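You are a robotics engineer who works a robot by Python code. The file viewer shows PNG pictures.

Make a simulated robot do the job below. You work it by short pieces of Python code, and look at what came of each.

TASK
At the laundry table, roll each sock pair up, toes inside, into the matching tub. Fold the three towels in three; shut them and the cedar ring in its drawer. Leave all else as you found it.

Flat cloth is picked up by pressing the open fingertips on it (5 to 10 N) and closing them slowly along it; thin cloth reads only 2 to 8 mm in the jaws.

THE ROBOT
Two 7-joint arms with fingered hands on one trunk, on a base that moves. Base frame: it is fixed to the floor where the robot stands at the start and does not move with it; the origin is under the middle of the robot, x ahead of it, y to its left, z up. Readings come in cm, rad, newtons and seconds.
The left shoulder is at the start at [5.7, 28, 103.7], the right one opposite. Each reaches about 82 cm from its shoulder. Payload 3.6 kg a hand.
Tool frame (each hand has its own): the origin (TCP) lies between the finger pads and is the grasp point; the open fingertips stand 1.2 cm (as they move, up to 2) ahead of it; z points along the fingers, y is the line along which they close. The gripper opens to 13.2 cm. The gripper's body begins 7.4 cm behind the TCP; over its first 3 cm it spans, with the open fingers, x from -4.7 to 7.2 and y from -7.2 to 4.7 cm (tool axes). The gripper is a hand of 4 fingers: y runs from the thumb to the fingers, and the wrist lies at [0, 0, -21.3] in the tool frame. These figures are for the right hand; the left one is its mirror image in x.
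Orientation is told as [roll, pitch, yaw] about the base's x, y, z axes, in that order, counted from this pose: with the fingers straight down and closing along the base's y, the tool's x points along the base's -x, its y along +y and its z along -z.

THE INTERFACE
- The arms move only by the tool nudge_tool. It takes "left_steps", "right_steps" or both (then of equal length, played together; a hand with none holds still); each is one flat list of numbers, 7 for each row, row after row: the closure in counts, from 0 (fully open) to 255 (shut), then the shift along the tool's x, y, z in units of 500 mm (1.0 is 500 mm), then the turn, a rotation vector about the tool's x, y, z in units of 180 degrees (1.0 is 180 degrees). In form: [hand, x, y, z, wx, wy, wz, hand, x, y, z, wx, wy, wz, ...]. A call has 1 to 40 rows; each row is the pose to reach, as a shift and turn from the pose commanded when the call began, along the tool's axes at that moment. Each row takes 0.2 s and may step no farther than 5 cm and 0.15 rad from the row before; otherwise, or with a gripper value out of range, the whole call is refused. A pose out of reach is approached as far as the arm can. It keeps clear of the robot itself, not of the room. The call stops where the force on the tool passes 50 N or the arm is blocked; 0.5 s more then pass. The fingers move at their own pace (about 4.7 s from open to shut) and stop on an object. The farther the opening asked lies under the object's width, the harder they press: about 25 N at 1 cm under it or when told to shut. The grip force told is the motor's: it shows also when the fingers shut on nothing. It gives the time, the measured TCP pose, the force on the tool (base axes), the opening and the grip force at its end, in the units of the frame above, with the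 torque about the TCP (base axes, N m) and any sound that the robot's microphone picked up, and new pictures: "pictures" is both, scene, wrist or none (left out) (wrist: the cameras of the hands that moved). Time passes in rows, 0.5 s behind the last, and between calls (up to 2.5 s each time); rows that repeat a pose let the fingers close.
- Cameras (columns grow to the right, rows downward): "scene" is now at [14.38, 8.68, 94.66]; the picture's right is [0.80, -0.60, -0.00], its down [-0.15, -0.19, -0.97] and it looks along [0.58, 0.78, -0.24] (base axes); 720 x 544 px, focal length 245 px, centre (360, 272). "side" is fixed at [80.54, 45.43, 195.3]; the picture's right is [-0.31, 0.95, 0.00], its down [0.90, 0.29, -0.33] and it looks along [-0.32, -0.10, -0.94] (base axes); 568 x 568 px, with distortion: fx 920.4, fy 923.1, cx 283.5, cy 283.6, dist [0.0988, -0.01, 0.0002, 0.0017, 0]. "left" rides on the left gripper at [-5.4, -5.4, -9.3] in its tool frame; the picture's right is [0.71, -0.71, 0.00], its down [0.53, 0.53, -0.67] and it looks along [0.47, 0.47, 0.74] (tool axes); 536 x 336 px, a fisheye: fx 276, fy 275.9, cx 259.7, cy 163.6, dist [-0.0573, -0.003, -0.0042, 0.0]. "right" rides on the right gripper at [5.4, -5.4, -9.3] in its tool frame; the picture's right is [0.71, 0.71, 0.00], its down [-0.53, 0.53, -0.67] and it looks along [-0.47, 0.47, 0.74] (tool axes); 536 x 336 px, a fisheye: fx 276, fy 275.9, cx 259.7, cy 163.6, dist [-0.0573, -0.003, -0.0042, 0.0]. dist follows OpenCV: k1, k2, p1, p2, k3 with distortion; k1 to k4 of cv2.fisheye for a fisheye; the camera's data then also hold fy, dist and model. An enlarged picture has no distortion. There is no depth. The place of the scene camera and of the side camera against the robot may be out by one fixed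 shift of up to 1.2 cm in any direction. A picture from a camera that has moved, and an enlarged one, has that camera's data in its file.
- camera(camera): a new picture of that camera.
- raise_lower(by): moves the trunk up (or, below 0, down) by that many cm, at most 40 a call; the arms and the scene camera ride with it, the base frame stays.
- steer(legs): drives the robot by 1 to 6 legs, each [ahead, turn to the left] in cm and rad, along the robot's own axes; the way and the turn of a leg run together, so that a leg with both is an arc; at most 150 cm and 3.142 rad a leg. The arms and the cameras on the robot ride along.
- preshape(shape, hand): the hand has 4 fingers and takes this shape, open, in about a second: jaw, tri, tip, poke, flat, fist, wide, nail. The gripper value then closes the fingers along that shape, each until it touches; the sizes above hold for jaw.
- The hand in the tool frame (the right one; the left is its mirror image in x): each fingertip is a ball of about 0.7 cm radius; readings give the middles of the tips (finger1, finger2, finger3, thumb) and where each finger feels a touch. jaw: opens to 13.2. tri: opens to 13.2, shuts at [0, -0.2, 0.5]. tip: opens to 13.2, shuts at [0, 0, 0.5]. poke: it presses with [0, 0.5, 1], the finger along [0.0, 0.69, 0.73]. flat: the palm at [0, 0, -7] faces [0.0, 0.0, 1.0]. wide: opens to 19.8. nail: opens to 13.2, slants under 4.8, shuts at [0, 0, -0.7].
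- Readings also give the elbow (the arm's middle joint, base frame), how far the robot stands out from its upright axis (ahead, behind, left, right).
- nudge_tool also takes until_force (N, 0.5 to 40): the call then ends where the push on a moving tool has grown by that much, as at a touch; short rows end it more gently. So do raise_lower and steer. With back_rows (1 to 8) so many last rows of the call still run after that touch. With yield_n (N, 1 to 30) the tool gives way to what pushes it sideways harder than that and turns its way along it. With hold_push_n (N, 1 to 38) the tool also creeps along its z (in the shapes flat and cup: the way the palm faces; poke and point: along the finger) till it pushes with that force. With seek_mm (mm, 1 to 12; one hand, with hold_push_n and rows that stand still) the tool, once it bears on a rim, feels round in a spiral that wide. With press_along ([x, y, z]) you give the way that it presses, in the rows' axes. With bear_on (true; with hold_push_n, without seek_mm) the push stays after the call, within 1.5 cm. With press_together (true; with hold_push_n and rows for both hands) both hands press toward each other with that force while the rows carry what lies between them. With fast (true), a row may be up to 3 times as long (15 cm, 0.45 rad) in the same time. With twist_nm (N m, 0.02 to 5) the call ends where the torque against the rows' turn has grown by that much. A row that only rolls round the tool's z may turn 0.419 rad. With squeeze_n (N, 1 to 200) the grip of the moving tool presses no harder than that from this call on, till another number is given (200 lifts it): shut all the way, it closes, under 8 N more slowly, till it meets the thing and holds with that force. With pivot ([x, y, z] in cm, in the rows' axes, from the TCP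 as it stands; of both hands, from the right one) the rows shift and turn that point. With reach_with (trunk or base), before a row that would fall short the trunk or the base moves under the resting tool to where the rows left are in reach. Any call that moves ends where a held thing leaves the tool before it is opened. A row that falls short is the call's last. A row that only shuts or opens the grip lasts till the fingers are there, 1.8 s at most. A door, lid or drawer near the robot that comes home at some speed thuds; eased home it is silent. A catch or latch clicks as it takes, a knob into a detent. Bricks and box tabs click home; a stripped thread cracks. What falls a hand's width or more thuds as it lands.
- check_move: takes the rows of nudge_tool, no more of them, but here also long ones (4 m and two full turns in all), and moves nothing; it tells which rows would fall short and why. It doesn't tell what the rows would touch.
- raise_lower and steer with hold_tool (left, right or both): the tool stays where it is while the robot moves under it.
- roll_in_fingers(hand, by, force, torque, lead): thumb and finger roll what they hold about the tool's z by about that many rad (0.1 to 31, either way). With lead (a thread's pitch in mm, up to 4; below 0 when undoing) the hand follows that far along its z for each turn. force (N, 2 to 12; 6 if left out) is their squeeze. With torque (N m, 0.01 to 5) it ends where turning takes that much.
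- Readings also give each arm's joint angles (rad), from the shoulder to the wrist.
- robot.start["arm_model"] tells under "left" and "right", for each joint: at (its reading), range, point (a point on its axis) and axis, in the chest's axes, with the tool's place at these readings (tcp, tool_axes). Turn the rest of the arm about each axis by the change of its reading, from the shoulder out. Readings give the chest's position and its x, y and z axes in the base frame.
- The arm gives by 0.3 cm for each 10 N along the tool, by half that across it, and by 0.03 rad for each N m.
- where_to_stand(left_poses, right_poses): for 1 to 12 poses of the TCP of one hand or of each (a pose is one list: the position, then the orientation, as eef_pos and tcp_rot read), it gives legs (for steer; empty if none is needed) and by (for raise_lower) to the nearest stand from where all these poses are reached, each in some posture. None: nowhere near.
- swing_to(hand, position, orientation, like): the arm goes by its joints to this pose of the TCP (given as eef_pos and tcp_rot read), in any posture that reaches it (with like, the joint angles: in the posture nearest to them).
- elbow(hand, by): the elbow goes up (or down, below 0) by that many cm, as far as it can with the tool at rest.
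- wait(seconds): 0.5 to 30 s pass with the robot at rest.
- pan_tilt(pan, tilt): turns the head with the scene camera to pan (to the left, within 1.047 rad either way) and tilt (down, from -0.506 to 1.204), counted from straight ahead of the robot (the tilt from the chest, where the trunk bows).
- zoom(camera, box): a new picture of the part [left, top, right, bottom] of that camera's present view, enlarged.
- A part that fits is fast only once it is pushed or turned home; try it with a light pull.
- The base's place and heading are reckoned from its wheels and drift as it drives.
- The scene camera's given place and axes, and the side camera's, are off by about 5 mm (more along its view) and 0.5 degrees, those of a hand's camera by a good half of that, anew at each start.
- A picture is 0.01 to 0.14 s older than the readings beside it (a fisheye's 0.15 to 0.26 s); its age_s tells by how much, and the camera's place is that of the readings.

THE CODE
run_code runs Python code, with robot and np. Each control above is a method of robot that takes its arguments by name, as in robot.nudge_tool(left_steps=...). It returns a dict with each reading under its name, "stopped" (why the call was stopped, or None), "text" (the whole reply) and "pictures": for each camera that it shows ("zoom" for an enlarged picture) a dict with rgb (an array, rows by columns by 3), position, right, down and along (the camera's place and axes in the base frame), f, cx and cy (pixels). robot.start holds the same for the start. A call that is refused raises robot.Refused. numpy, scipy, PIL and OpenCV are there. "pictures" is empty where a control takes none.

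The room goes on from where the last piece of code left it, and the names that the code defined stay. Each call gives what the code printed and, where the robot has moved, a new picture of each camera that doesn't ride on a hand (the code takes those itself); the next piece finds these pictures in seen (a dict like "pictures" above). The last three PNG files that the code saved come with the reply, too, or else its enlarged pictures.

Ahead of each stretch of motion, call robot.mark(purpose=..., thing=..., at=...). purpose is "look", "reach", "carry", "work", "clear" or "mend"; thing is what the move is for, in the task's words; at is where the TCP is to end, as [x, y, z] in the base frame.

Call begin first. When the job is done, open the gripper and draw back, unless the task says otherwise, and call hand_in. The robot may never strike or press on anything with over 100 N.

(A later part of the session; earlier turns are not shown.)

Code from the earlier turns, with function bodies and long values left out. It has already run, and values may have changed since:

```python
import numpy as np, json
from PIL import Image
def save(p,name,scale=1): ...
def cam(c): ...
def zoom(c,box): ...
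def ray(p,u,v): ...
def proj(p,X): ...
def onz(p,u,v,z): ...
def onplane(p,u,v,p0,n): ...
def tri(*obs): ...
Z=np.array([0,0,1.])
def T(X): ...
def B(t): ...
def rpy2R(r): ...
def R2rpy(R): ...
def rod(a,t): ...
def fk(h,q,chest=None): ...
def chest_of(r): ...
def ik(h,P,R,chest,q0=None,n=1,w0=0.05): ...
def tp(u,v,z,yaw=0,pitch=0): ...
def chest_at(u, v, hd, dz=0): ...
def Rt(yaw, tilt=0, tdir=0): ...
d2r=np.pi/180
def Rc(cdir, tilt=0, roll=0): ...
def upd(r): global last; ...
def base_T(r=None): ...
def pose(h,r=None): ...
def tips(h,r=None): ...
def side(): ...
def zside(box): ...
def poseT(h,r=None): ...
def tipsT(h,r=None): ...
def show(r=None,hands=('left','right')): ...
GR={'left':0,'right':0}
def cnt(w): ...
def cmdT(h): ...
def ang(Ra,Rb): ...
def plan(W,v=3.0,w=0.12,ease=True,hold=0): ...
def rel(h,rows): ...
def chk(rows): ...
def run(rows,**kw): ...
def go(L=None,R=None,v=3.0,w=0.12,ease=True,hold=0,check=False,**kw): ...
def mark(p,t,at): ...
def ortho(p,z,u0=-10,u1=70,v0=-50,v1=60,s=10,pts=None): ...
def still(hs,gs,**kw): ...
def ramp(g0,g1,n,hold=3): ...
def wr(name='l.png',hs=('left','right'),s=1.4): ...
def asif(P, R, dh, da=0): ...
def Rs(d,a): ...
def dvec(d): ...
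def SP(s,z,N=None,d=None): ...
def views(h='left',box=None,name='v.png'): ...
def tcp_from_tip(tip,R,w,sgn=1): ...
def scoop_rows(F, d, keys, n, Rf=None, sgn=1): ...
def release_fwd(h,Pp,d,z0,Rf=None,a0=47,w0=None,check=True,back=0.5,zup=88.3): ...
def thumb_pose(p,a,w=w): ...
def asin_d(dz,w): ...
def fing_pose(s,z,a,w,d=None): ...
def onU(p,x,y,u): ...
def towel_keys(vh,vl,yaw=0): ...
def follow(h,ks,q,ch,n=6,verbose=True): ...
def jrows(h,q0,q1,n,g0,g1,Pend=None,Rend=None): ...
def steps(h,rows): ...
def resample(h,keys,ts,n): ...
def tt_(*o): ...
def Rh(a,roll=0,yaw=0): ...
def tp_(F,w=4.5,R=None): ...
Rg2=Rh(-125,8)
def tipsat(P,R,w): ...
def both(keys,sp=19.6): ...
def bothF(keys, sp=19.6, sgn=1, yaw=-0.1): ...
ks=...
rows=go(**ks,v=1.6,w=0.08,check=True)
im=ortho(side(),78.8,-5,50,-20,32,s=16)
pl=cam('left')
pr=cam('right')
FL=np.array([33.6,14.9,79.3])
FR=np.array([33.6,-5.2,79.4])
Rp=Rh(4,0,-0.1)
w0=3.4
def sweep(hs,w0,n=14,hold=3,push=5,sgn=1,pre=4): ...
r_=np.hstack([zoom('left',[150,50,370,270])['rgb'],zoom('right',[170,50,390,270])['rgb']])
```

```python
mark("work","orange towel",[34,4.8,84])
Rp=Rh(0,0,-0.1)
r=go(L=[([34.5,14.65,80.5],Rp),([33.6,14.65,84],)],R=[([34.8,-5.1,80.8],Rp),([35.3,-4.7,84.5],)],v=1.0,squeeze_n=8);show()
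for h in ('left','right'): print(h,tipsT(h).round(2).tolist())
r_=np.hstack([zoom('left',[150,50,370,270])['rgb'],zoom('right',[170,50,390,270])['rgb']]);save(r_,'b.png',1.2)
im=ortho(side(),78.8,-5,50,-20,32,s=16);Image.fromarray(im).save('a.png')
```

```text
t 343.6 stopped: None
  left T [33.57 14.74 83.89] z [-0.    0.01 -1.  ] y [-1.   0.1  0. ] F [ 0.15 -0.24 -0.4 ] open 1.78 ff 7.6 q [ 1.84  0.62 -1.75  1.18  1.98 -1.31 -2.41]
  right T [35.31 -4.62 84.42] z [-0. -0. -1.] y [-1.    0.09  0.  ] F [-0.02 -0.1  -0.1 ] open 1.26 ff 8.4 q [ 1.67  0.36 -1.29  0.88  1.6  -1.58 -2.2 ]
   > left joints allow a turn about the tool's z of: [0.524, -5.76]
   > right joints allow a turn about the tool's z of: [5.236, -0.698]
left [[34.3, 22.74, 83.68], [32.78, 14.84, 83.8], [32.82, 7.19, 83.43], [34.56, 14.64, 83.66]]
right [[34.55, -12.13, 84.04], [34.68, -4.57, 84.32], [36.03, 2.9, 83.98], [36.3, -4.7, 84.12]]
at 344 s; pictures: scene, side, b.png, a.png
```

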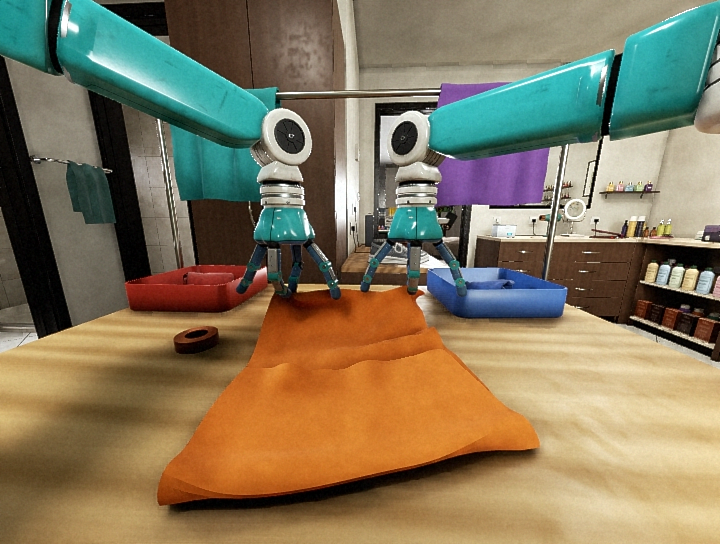

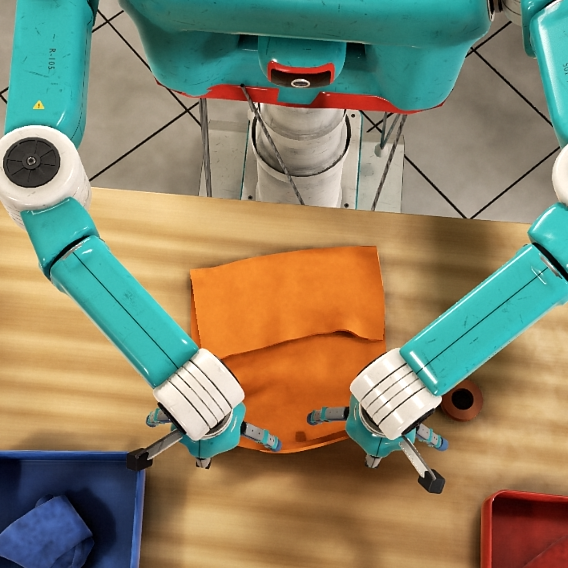

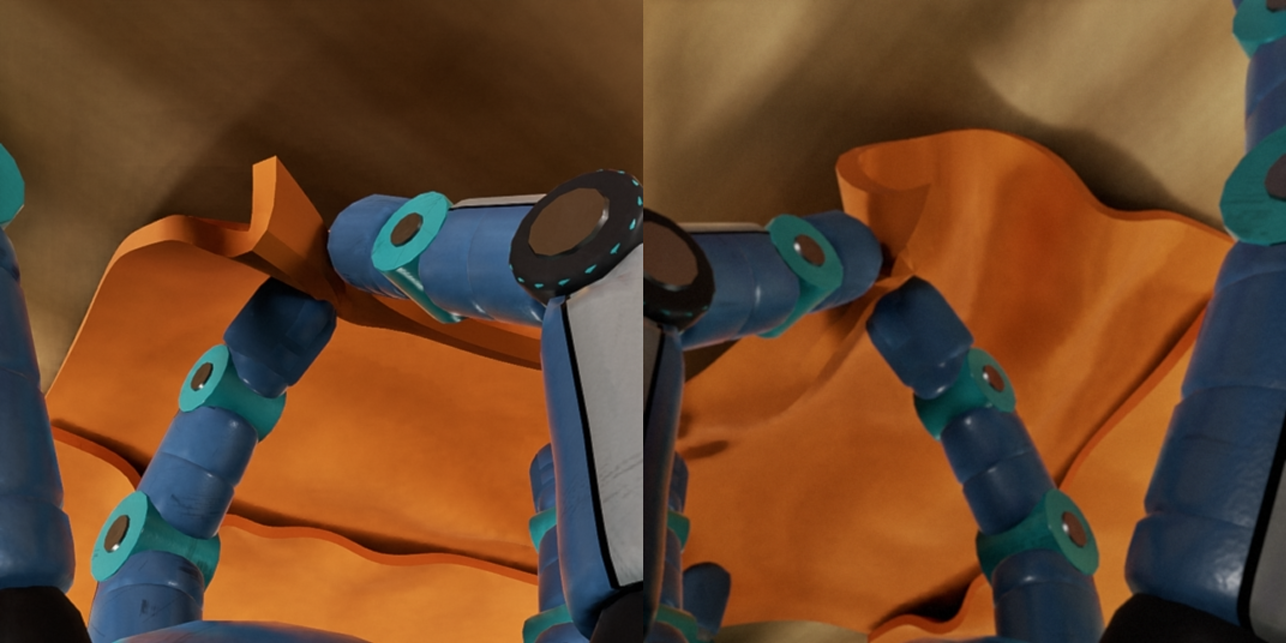

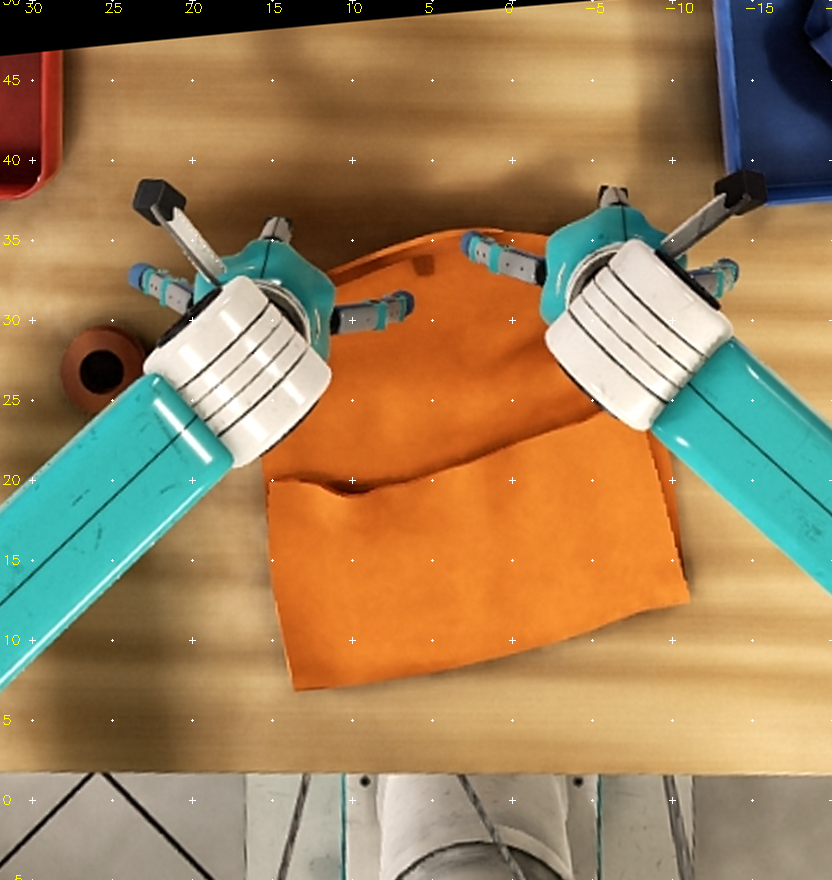

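```python
def lane(N,th,keys,sp=19.6,dy=-0.1):
    e=np.array([np.cos(th),np.sin(th),0]);n=np.array([-np.sin(th),np.cos(th),0]);L=[];R=[]
    for k_ in keys:
        s_,z_,a_=k_[:3];g=k_[3] if len(k_)>3 else None;lat=k_[4] if len(k_)>4 else 0
        c=np.array([N[0],N[1],z_])+s_*e+lat*n;R_=Rh(a_,0,th+dy)
        L.append((c+sp/2*n,R_,g));R.append((c-sp/2*n,R_,g))
    return dict(L=L,R=R)
Nn=(10.1,2.0);th_=0.218
ks=lane(Nn,th_,[(22.3,89.6,-2,None,-1),(15.4,92,-8),(8,89.6,-16),(3.6,85,-22),(2.0,81.6,-25)])
rows=go(**ks,v=2.0,w=0.08,check=True)
mark("work","orange towel",[12,2.4,81.6])
r=run(rows);show()
im=ortho(side(),79.3,-5,50,-20,32,s=16);Image.fromarray(im).save('a.png')
r_=np.hstack([cam('left')['rgb'],cam('right')['rgb']]);save(r_,'b.png',1.5)
```

```text
18 rows: every row is in reach
left fingertips at the last pose, as now bent (base frame): [[34.1, 50.6, 81.2], [36.1, 42.8, 81.1], [39.4, 35.9, 81.1], [37.6, 43.3, 81.7]]
right fingertips at the last pose, as now bent (base frame): [[47.9, 18.1, 81.3], [44.7, 24.9, 81.3], [42.8, 32.3, 81.3], [46.2, 25.5, 81.8]]
t 347.6 stopped: None
  left T [ 9.88 12.17 81.5 ] z [ 0.42  0.04 -0.91] y [-0.9  -0.1  -0.42] F [ 0.26  0.66 -1.5 ] open 1.25 ff 7.6 q [ 2.15  0.61 -1.93  2.45  1.19 -1.15 -0.69]
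  right T [14.15 -7.11 81.64] z [ 0.41  0.05 -0.91] y [-0.9  -0.1  -0.42] F [ 0.1  -0.43 -0.1 ] open 1.25 ff 8.1 q [ 1.59  0.72 -1.43  2.33  1.08 -1.53 -1.28]
   > left joints allow a turn about the tool's z of: [2.967, -4.014]
   > right joints allow a turn about the tool's z of: [4.538, -2.793]
at 348 s; pictures: scene, side, a.png, b.png
```

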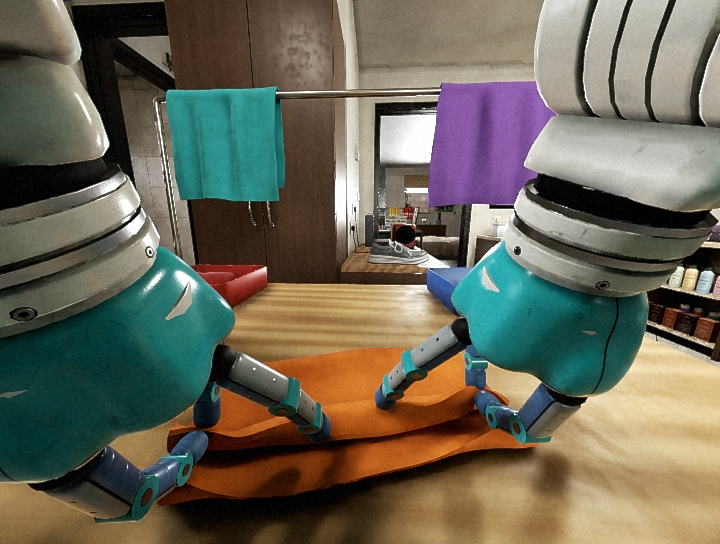

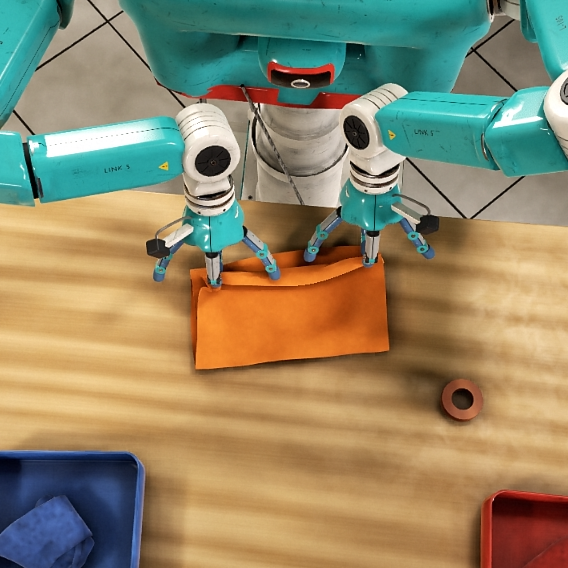

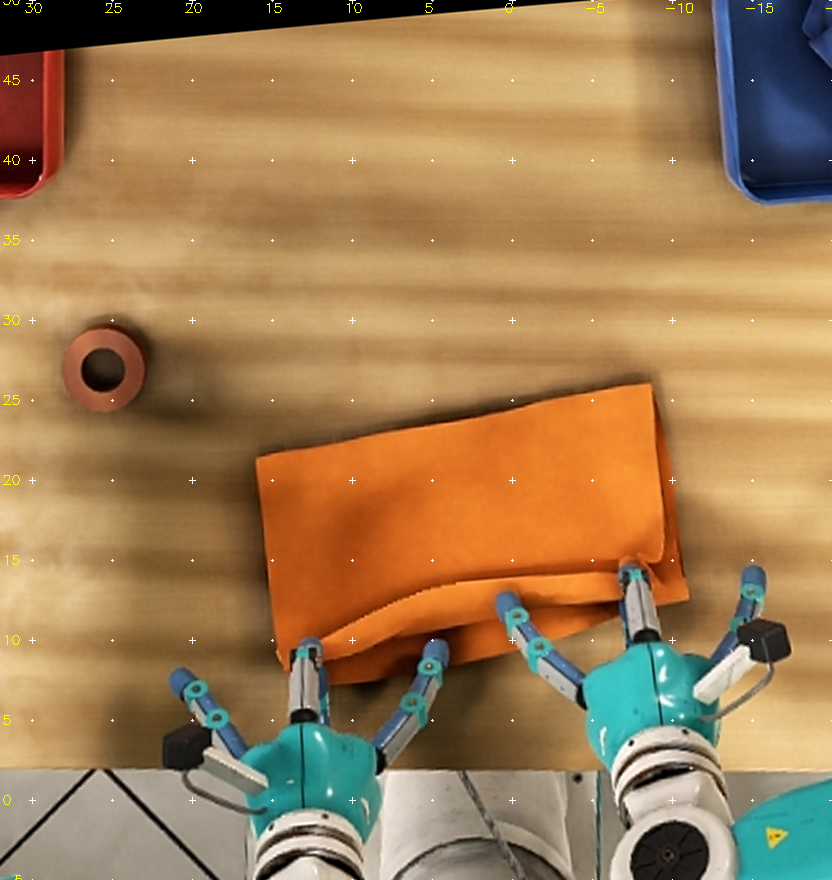

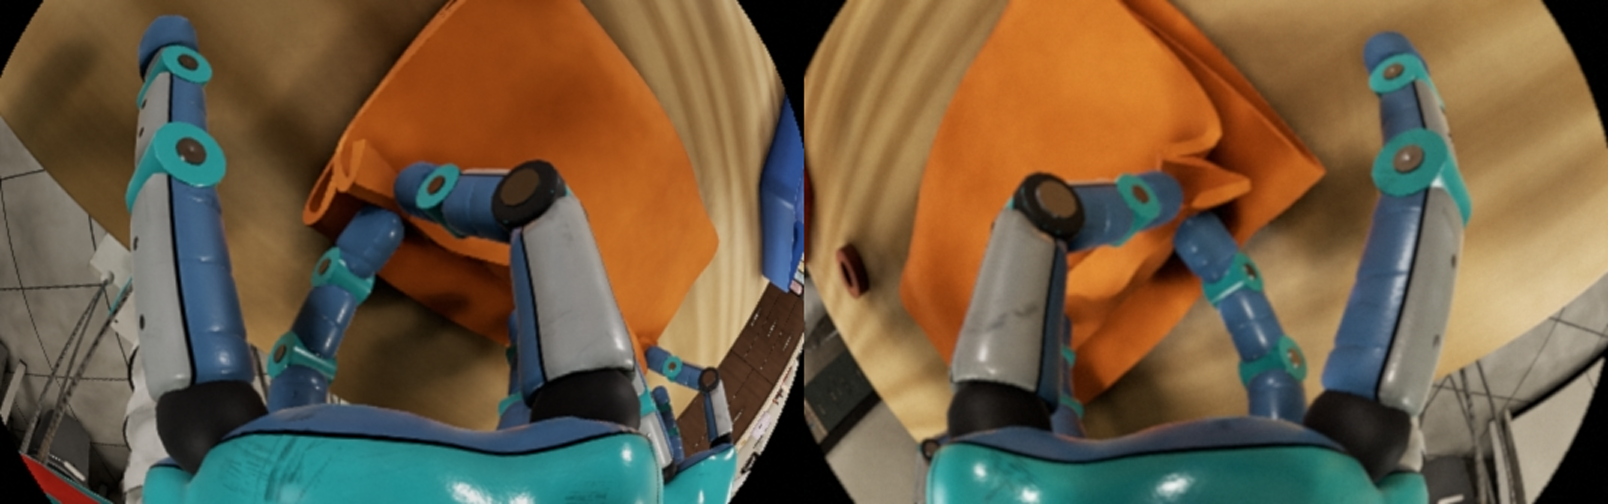

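```python
mark("clear","orange towel",[10.5,2.2,84.5])
ks=lane(Nn,th_,[(0.9,82.0,-18,cnt(3.0),-0.2),(0.2,84.2,-10,cnt(4.2),-0.2)],sp=19.9)
r=go(**ks,v=1.2,w=0.06);show()
im=ortho(side(),79.3,-5,50,-20,32,s=16);Image.fromarray(im).save('a.png')
r_=np.hstack([cam('left')['rgb'],cam('right')['rgb']]);save(r_,'b.png',1.5)
```

```text
t 350.4 stopped: None
  left T [ 8.17 11.56 84.16] z [ 0.18  0.02 -0.98] y [-0.98 -0.12 -0.18] F [ 0.43  0.1  -1.  ] open 4.21 ff 0.1 q [ 2.17  0.74 -1.85  2.37  1.59 -1.02 -1.05]
  right T [12.49 -7.94 84.23] z [ 0.18  0.02 -0.98] y [-0.98 -0.12 -0.18] F [ 0.32 -0.38 -0.2 ] open 4.22 ff 0.2 q [ 1.62  0.78 -1.32  2.24  1.44 -1.51 -1.45]
   > left joints allow a turn about the tool's z of: [1.92, -4.014]
   > right joints allow a turn about the tool's z of: [4.538, -1.571]
at 350 s; pictures: scene, side, a.png, b.png
```

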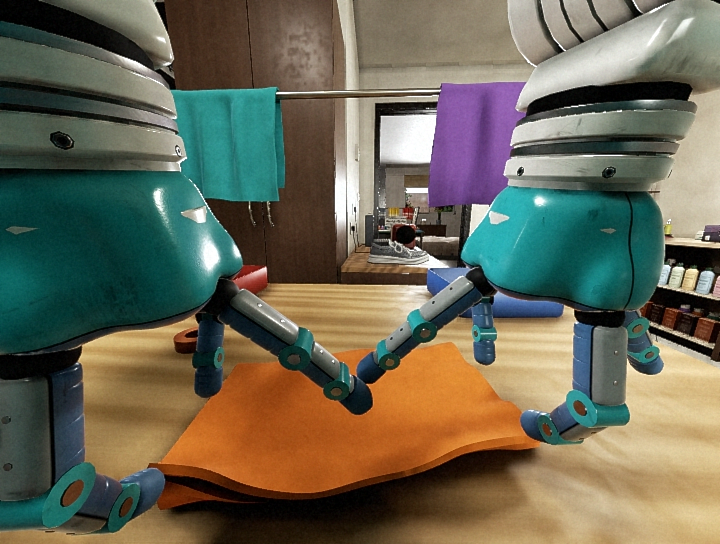

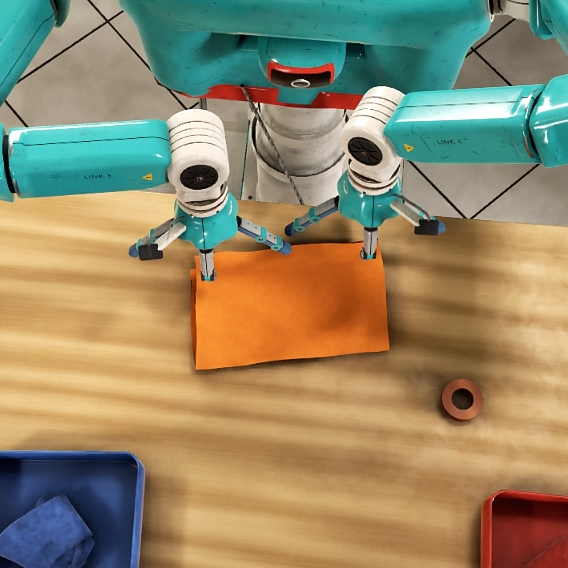

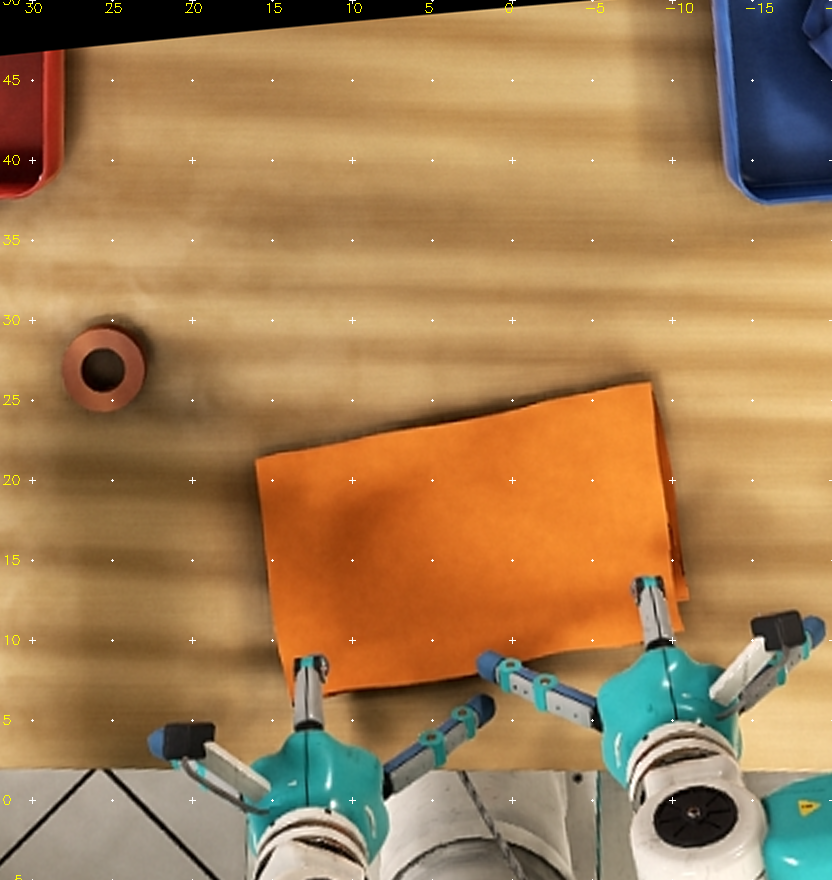

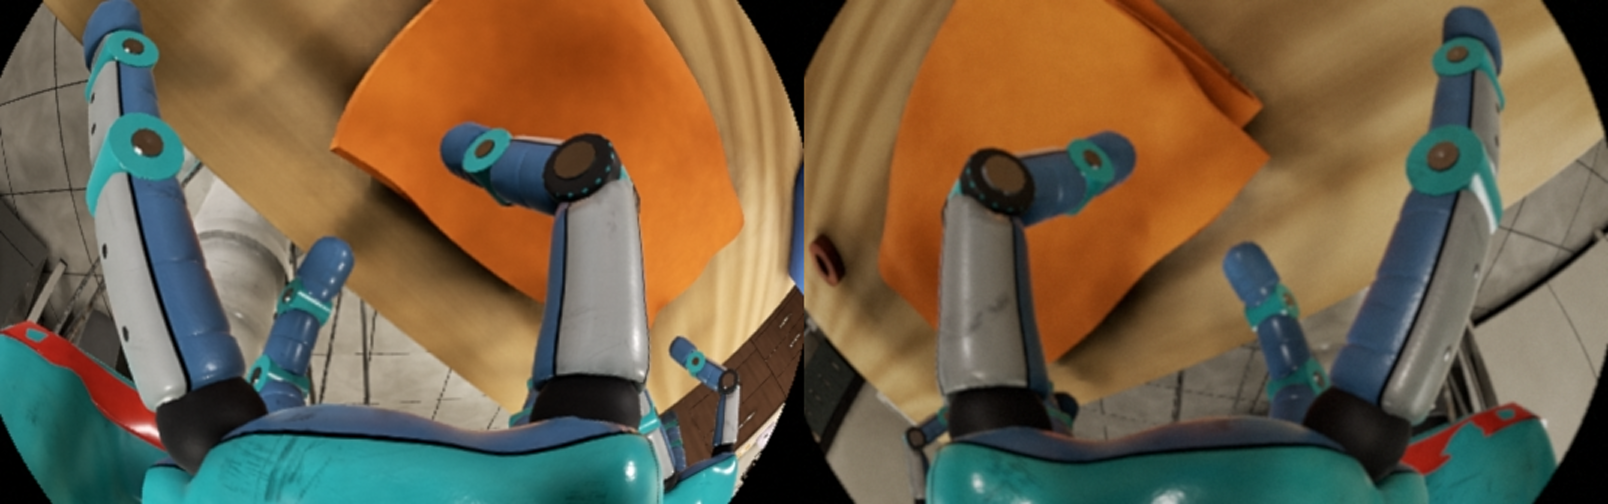

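```python
def after_arc(b,ah,tu):
    # rotation centre about 4 cm ahead of the origin
    c=np.array([b[0]+4*np.cos(b[2]),b[1]+4*np.sin(b[2])]);m=b[2]+tu/2;ch_=ah*(np.sinc(tu/2/np.pi));c=c+ch_*np.array([np.cos(m),np.sin(m)]);h=b[2]+tu
    return np.array([c[0]-4*np.cos(h),c[1]-4*np.sin(h),h])
def wdist(h,P,R,b):
    sh=np.array([b[0],b[1],103.7])+rod(Z,b[2])@np.array([5.7,28 if h=='left' else -28,0]);return np.linalg.norm(P-21.3*R[:,2]-sh)
b=base_T();print(b,wdist('right',np.array([52.48,-2.76,104.44]),Rg2,b))
for nm,FL_,FR_,sg in (('purple',[56.3,-13.2,96.5],[56.3,-32.8,97],-1),('teal',[57,45.7,98],[57,26,97.7],1)):
    for ah in (2,4,6,8):
        best=None
        for tu in np.arange(0.1,0.6,0.025)*sg:
            b2=after_arc(b,ah,tu);RL_=Rh(-115,6,-0.25 if sg<0 else 0.15);RR2=Rh(-115,6,-0.15 if sg<0 else 0.3)
            dl=wdist('left',tcp_from_tip(FL_,RL_,9),RL_,b2);dr=wdist('right',tcp_from_tip(FR_,RR2,9),RR2,b2)
            if best is None or max(dl,dr)<best[0]: best=(round(max(dl,dr),1),round(tu,3),b2.round(2))
        print(nm,ah,best)
Ra=Rh(0,0,-25*d2r);Rb=Rh(0,0,54.5*d2r)
rows=go(L=[([13,7,85],Rh(-3,0,-0.2),cnt(8)),([17.1,3.3,81.3],Ra,cnt(10)),([11,15,80.5],Rh(0,0,-0.1)),([10.3,37.5,80.5],Rb)],R=[([17,-16,88],Rh(-25,0,0),cnt(6)),([25,-22,92],Rh(-50,0,0),cnt(8)),(None,),(None,)],check=True)
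```

```text
[-23.21   1.28   0.01] 58.629690255109985
purple 2 (np.float64(58.1), np.float64(-0.25), array([-21.11,   2.04,  -0.24]))
purple 4 (np.float64(56.4), np.float64(-0.25), array([-19.13,   1.81,  -0.24]))
purple 6 (np.float64(54.8), np.float64(-0.25), array([-17.15,   1.57,  -0.24]))
purple 8 (np.float64(52.9), np.float64(-0.275), array([-15.16,   1.34,  -0.27]))
teal 2 (np.float64(62.4), np.float64(0.3), array([-21.05,   0.41,   0.31]))
teal 4 (np.float64(60.6), np.float64(0.325), array([-19.07,   0.68,   0.33]))
teal 6 (np.float64(58.6), np.float64(0.325), array([-17.1 ,   1.02,   0.33]))
teal 8 (np.float64(57.0), np.float64(0.325), array([-15.14,   1.36,   0.33]))
25 rows: every row is in reach
left fingertips at the last pose, as now bent (base frame): [[22.6, 71.4, 81.4], [30.3, 65.2, 80.1], [40.2, 64.1, 81.5], [32.4, 70.2, 80.1]]
right fingertips at the last pose, as now bent (base frame): [[60.6, 3.6, 92.6], [57.7, 12.8, 89.5], [56.2, 22.3, 92.6], [61.3, 13.6, 93.8]]
at 350 s; pictures: scene, side
```

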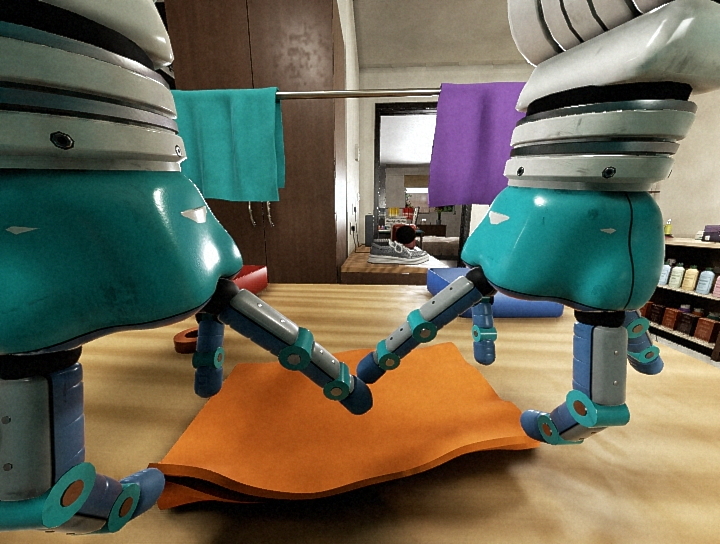

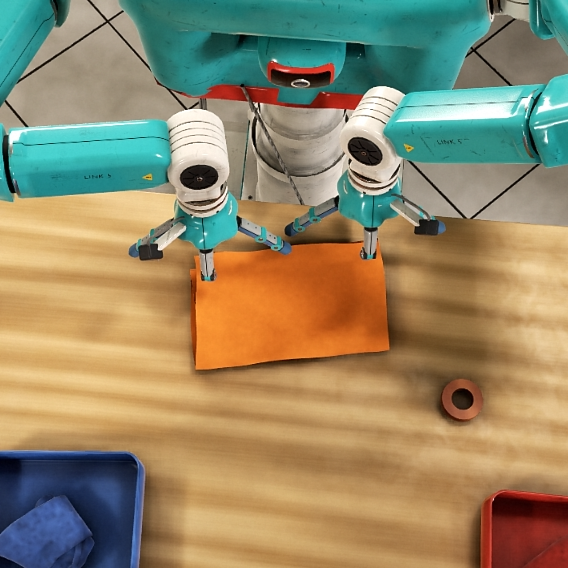

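```python
mark("reach","orange towel",[17.1,3.3,80.6])
r=go(L=[([13,7.5,84.5],Rh(-3,0,-0.17),cnt(7.5)),([17.1,3.3,80.7],Ra,cnt(10))],R=[([17,-16,88],Rh(-25,0,0),cnt(6)),([25,-22,92],Rh(-50,0,0),cnt(8))],v=2.5);show()
mark("carry","orange towel",[10.3,37.5,80])
z0=cmdT('left')[0][2]
rows=plan({'left':[([11.5,15,z0],Rh(0,0,-0.05)),([10.2,27,z0],Rh(0,0,0.5)),([10.2,37.5,z0],Rb)]},v=2.0,w=0.08)
p0,R0c=cmdT('left');rows['left']=[(p0,R0c,GR['left'])]*4+rows['left']
print(len(rows['left']))
r=run(rows,hold_push_n=5);show(('left',))
im=ortho(side(),79.3,-10,40,10,55,s=16);Image.fromarray(im).save('a.png')
save(cam('left'),'l.png',1.5)
```

```text
t 353.3 stopped: None
  left T [17.07  3.34 80.65] z [-0.  0. -1.] y [-0.91  0.42  0.  ] F [ 0.29 -0.07 -0.5 ] open 9.63 ff 0.1 q [ 1.95  0.51 -1.76  1.74  1.86 -1.1  -2.08]
  right T [ 25.07 -22.05  92.03] z [ 0.76  0.   -0.65] y [-0.65  0.   -0.76] F [-0.19 -0.37 -0.4 ] open 7.97 ff 0.1 q [ 1.52  1.3  -1.32  2.44  0.78 -1.39 -1.52]
   > left joints allow a turn about the tool's z of: [0.873, -5.76]
   > right joints allow a turn about the tool's z of: [5.411, -2.094]
24
Traceback (most recent call last):
  File "code129", line 8, in <module>
    r=run(rows,hold_push_n=5);show(('left',))
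                              ~~~~^^^^^^^^^^^
  File "code14", line 13, in show
    print('t',r['clock'],'stopped:',r['stopped'])
              ~^^^^^^^^^
TypeError: tuple indices must be integers or slices, not str
at 359 s; pictures: scene, side
```

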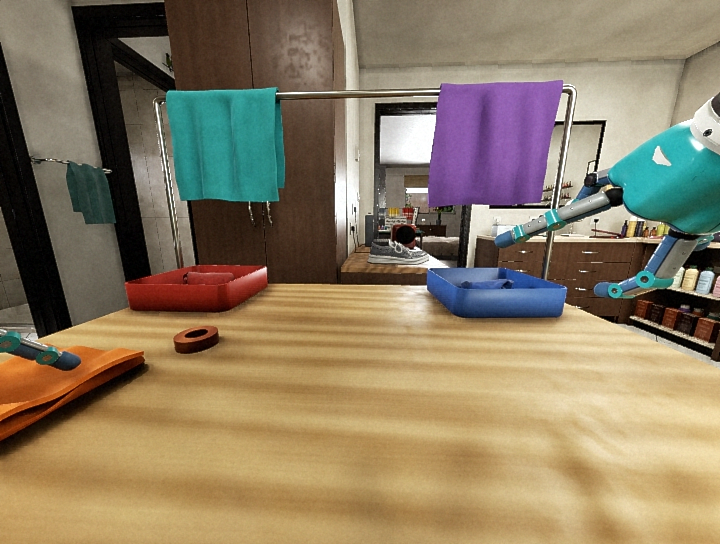

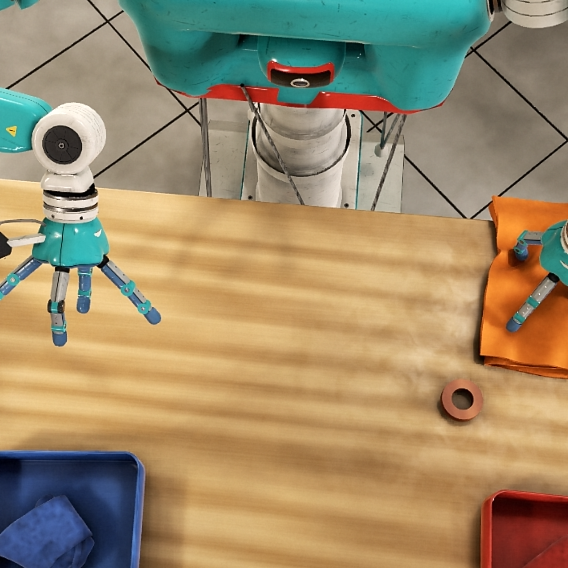

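```python
show()
im=ortho(side(),79.3,-10,40,10,55,s=16);Image.fromarray(im).save('a.png')
save(cam('left'),'l.png',1.5)
save(zoom('scene',[0,290,200,450]),'b.png')
```

```text
t 358.5 stopped: None
  left T [10.09 37.35 79.83] z [ 0.   -0.01 -1.  ] y [-0.58 -0.81  0.01] F [ 0.28 -1.91  5.1 ] open 7.78 ff 0.3 q [ 1.88  1.63 -2.06  2.32  1.59 -1.08 -1.23]
  right T [ 24.97 -22.04  92.01] z [ 0.76  0.   -0.65] y [-0.65  0.   -0.76] F [-0.09 -0.39 -0.4 ] open 7.98 ff 0.1 q [ 1.52  1.3  -1.32  2.44  0.78 -1.39 -1.52]
   > left joints allow a turn about the tool's z of: [1.745, -4.189]
at 359 s; pictures: a.png, l.png, b.png
```

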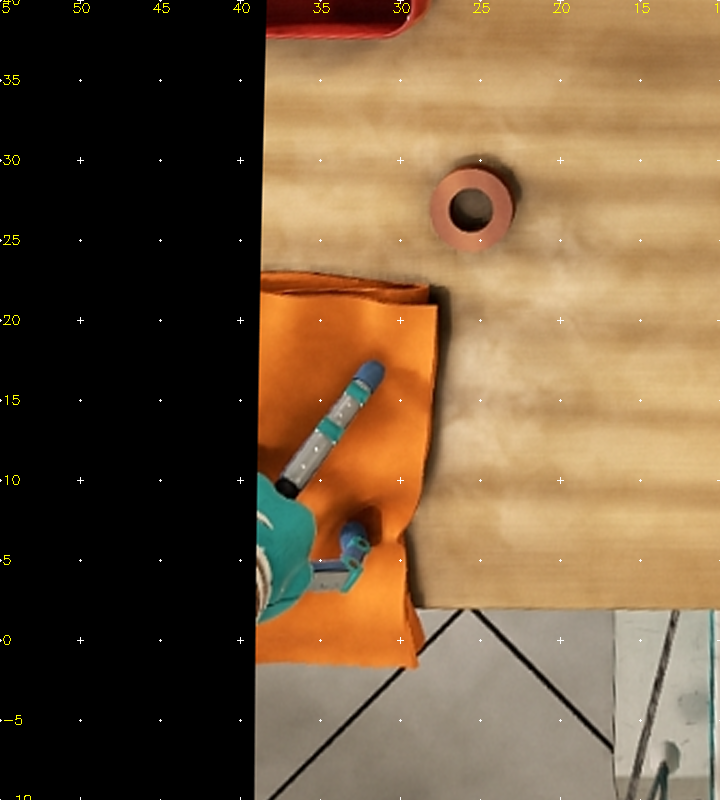

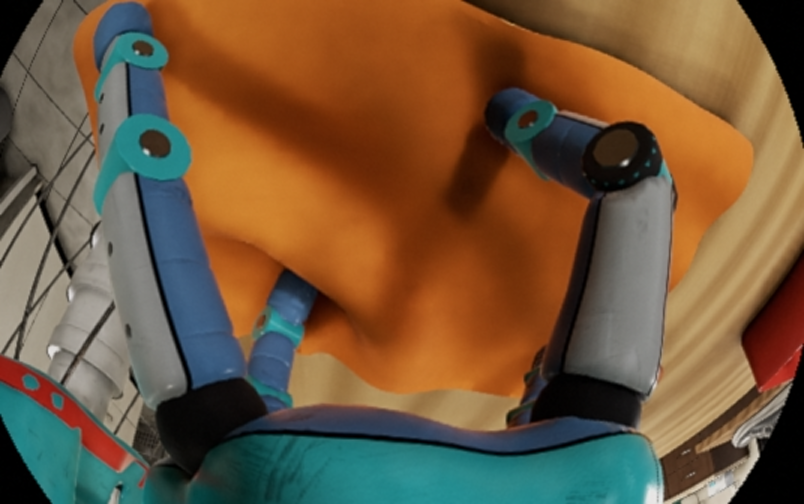

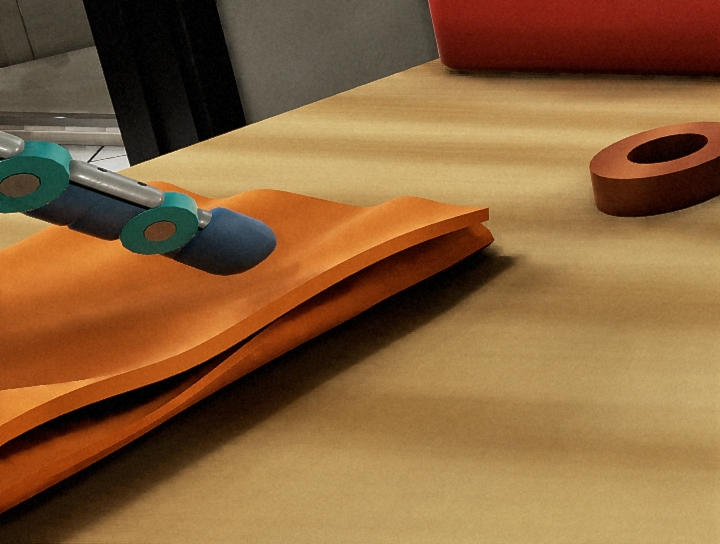

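```python
def asif2(P,R,b2):
    b=base_T();Rz=rod(Z,b[2]-b2[2]);return np.array([b[0],b[1],0])+Rz@(np.array(P,float)-np.array([b2[0],b2[1],0])),Rz@R
b2=after_arc(base_T(),4,-0.25)
RLp=Rh(-115,7,-0.2);RRp=Rh(-115,7,-0.12)
PLp=tcp_from_tip([48.5,-12.4,96.3],RLp,9);PRp=tcp_from_tip([48.5,-32.9,96.6],RRp,9)
aL=asif2(PLp,RLp,b2);aR=asif2(PRp,RRp,b2);print(aL[0],aR[0])
p0,R0c=cmdT('left')
mark("carry","orange towel",[8.9,37.3,79.8])
r=go(L=[(p0+[-1.3,0,0],R0c)],v=0.7);show()
p0,R0c=poseT('left')
ks=dict(L=[(p0+[0,0,3.5],R0c,cnt(9.5)),([22,28,91],Rh(-40,0,0.3),cnt(9)),([35,13,97],Rh(-85,4,0.1)),(aL[0],aL[1])],
        R=[([26,-22,92.5],Rh(-53,0,0)),([33,-21,95],Rh(-75,2,0.04),cnt(9)),([41,-19,98],Rh(-98,5,0.1)),(aR[0],aR[1])])
rows=go(**ks,v=4,w=0.13,check=True)
```

```text
[ 43.28   3.5  100.7 ] [ 48.42 -16.56 101.  ]
t 359.5 stopped: None
  left T [ 8.94 37.38 79.81] z [ 0. -0. -1.] y [-0.58 -0.82  0.  ] F [ 2.41 -0.25  5.1 ] open 7.58 ff 0.6 q [ 1.88  1.66 -2.06  2.37  1.57 -1.08 -1.21]
  right T [ 25.   -22.04  91.99] z [ 0.76  0.   -0.65] y [-0.65  0.   -0.76] F [-0.04 -0.61 -0.3 ] open 7.98 ff 0.1 q [ 1.52  1.3  -1.32  2.44  0.78 -1.39 -1.52]
   > left joints allow a turn about the tool's z of: [1.745, -4.189]
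20 rows: every row is in reach
left fingertips at the last pose, as now bent (base frame): [[67.7, 50.5, 101.4], [73.2, 43.2, 96.7], [73.4, 33.0, 99.1], [69.9, 41.1, 104.8]]
right fingertips at the last pose, as now bent (base frame): [[83.7, 14.7, 99.6], [82.8, 25.2, 97.0], [76.0, 32.2, 101.6], [79.5, 22.7, 105.4]]
at 359 s; pictures: scene, side
```

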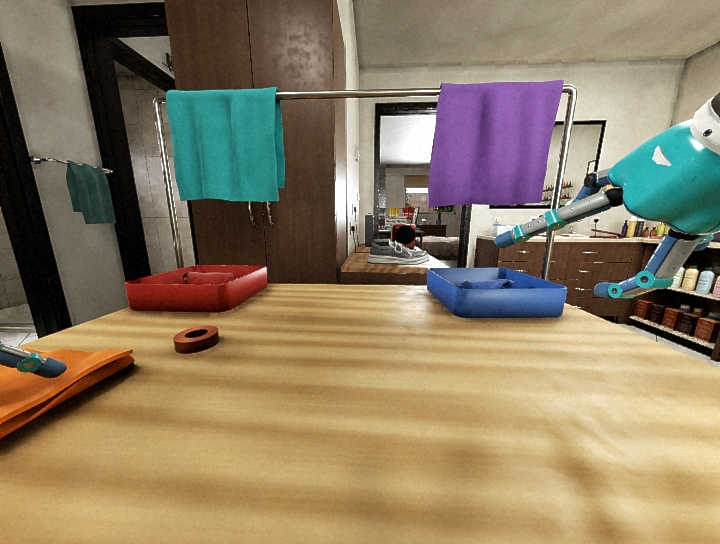

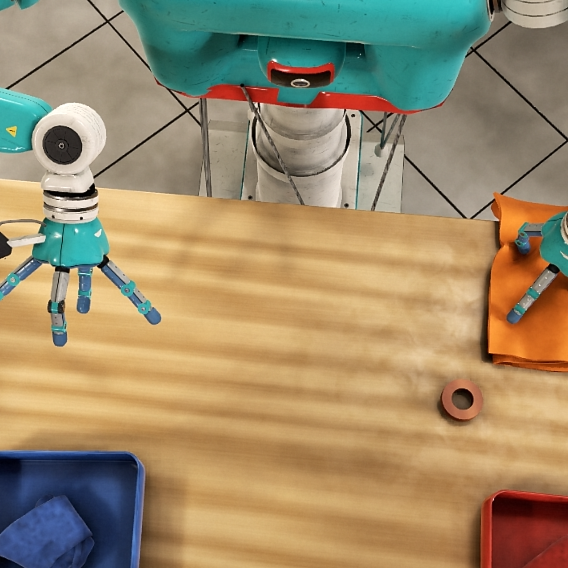

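```python
mark("reach","purple towel",PLp)
r=run(rows);show()
psA=cam('scene');zA=zoom('scene',[415,170,565,220])
r=upd(robot.steer(legs=[[4,-0.25]]));show();print(base_T())
pl=cam('left');pr=cam('right');save(np.hstack([pl['rgb'],pr['rgb']]),'b.png',1.6)
save(zA,'a.png')
```

```text
t 364.0 stopped: None
  left T [ 43.19   3.41 100.41] z [0.91 0.05 0.42] y [ 0.41  0.15 -0.9 ] F [-1.15  1.7  -6.  ] open 9.15 ff 0.1 q [ 1.9   0.24 -2.1   1.32 -0.02 -1.62 -0.91]
  right T [ 48.43 -16.52 100.98] z [0.9  0.12 0.42] y [ 0.4   0.17 -0.9 ] F [-0.48 -0.3  -1.2 ] open 8.94 ff 0.0 q [ 1.29  0.79 -1.31  1.46 -0.84 -1.01 -0.88]
   > left joints allow a turn about the tool's z of: [0.873, -4.712]
   > right joints allow a turn about the tool's z of: [6.283, -2.793]
t 365.7 stopped: None
  left T [ 45.89 -12.07 100.45] z [ 0.89 -0.18  0.42] y [ 0.43  0.04 -0.9 ] F [-0.78  1.93 -6.1 ] open 9.15 ff 0.1 q [ 1.9   0.25 -2.1   1.32 -0.02 -1.62 -0.91]
  right T [ 46.08 -32.69 100.94] z [ 0.9  -0.1   0.42] y [ 0.43  0.07 -0.9 ] F [-0.6  -0.37 -0.9 ] open 8.94 ff 0.1 q [ 1.29  0.79 -1.31  1.46 -0.84 -1.01 -0.88]
[-19.06   1.59  -0.24]
at 366 s; pictures: scene, side, b.png, a.png
```

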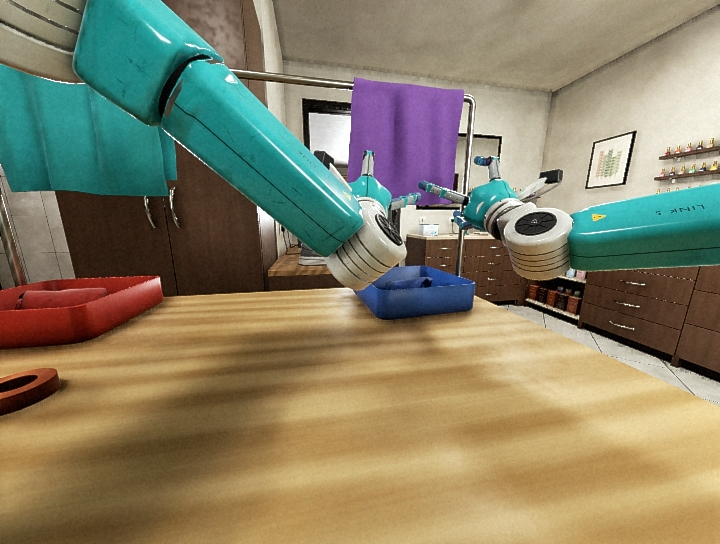

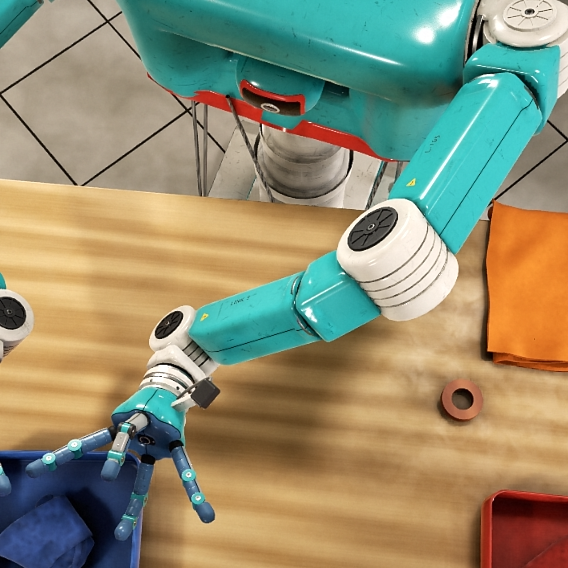

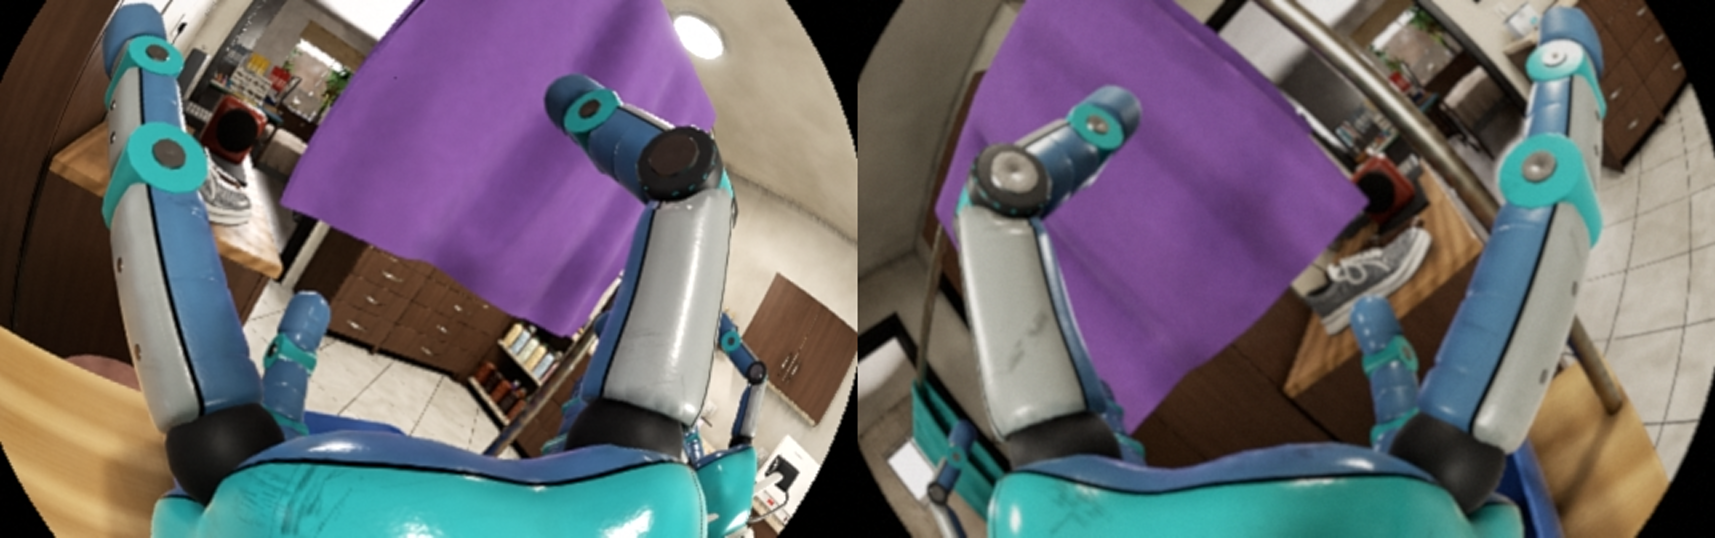

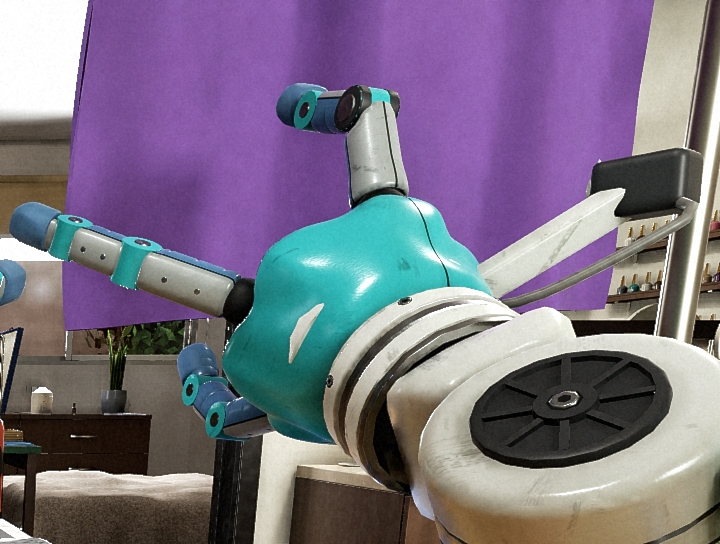

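```python
def zc(h,x,y,hw=22): return zoom(h,[int(x-hw),int(y-hw),int(x+hw),int(y+hw)])
zz=[zc('left',281/1.6,206/1.6),zc('left',570/1.6,337/1.6),zc('right',267/1.6,436/1.6),zc('right',509/1.6,205/1.6)]
save(np.vstack([np.hstack([zz[0]['rgb'],zz[1]['rgb']]),np.hstack([zz[2]['rgb'],zz[3]['rgb']])]),'a.png')
```

```text
at 366 s; pictures: a.png
```

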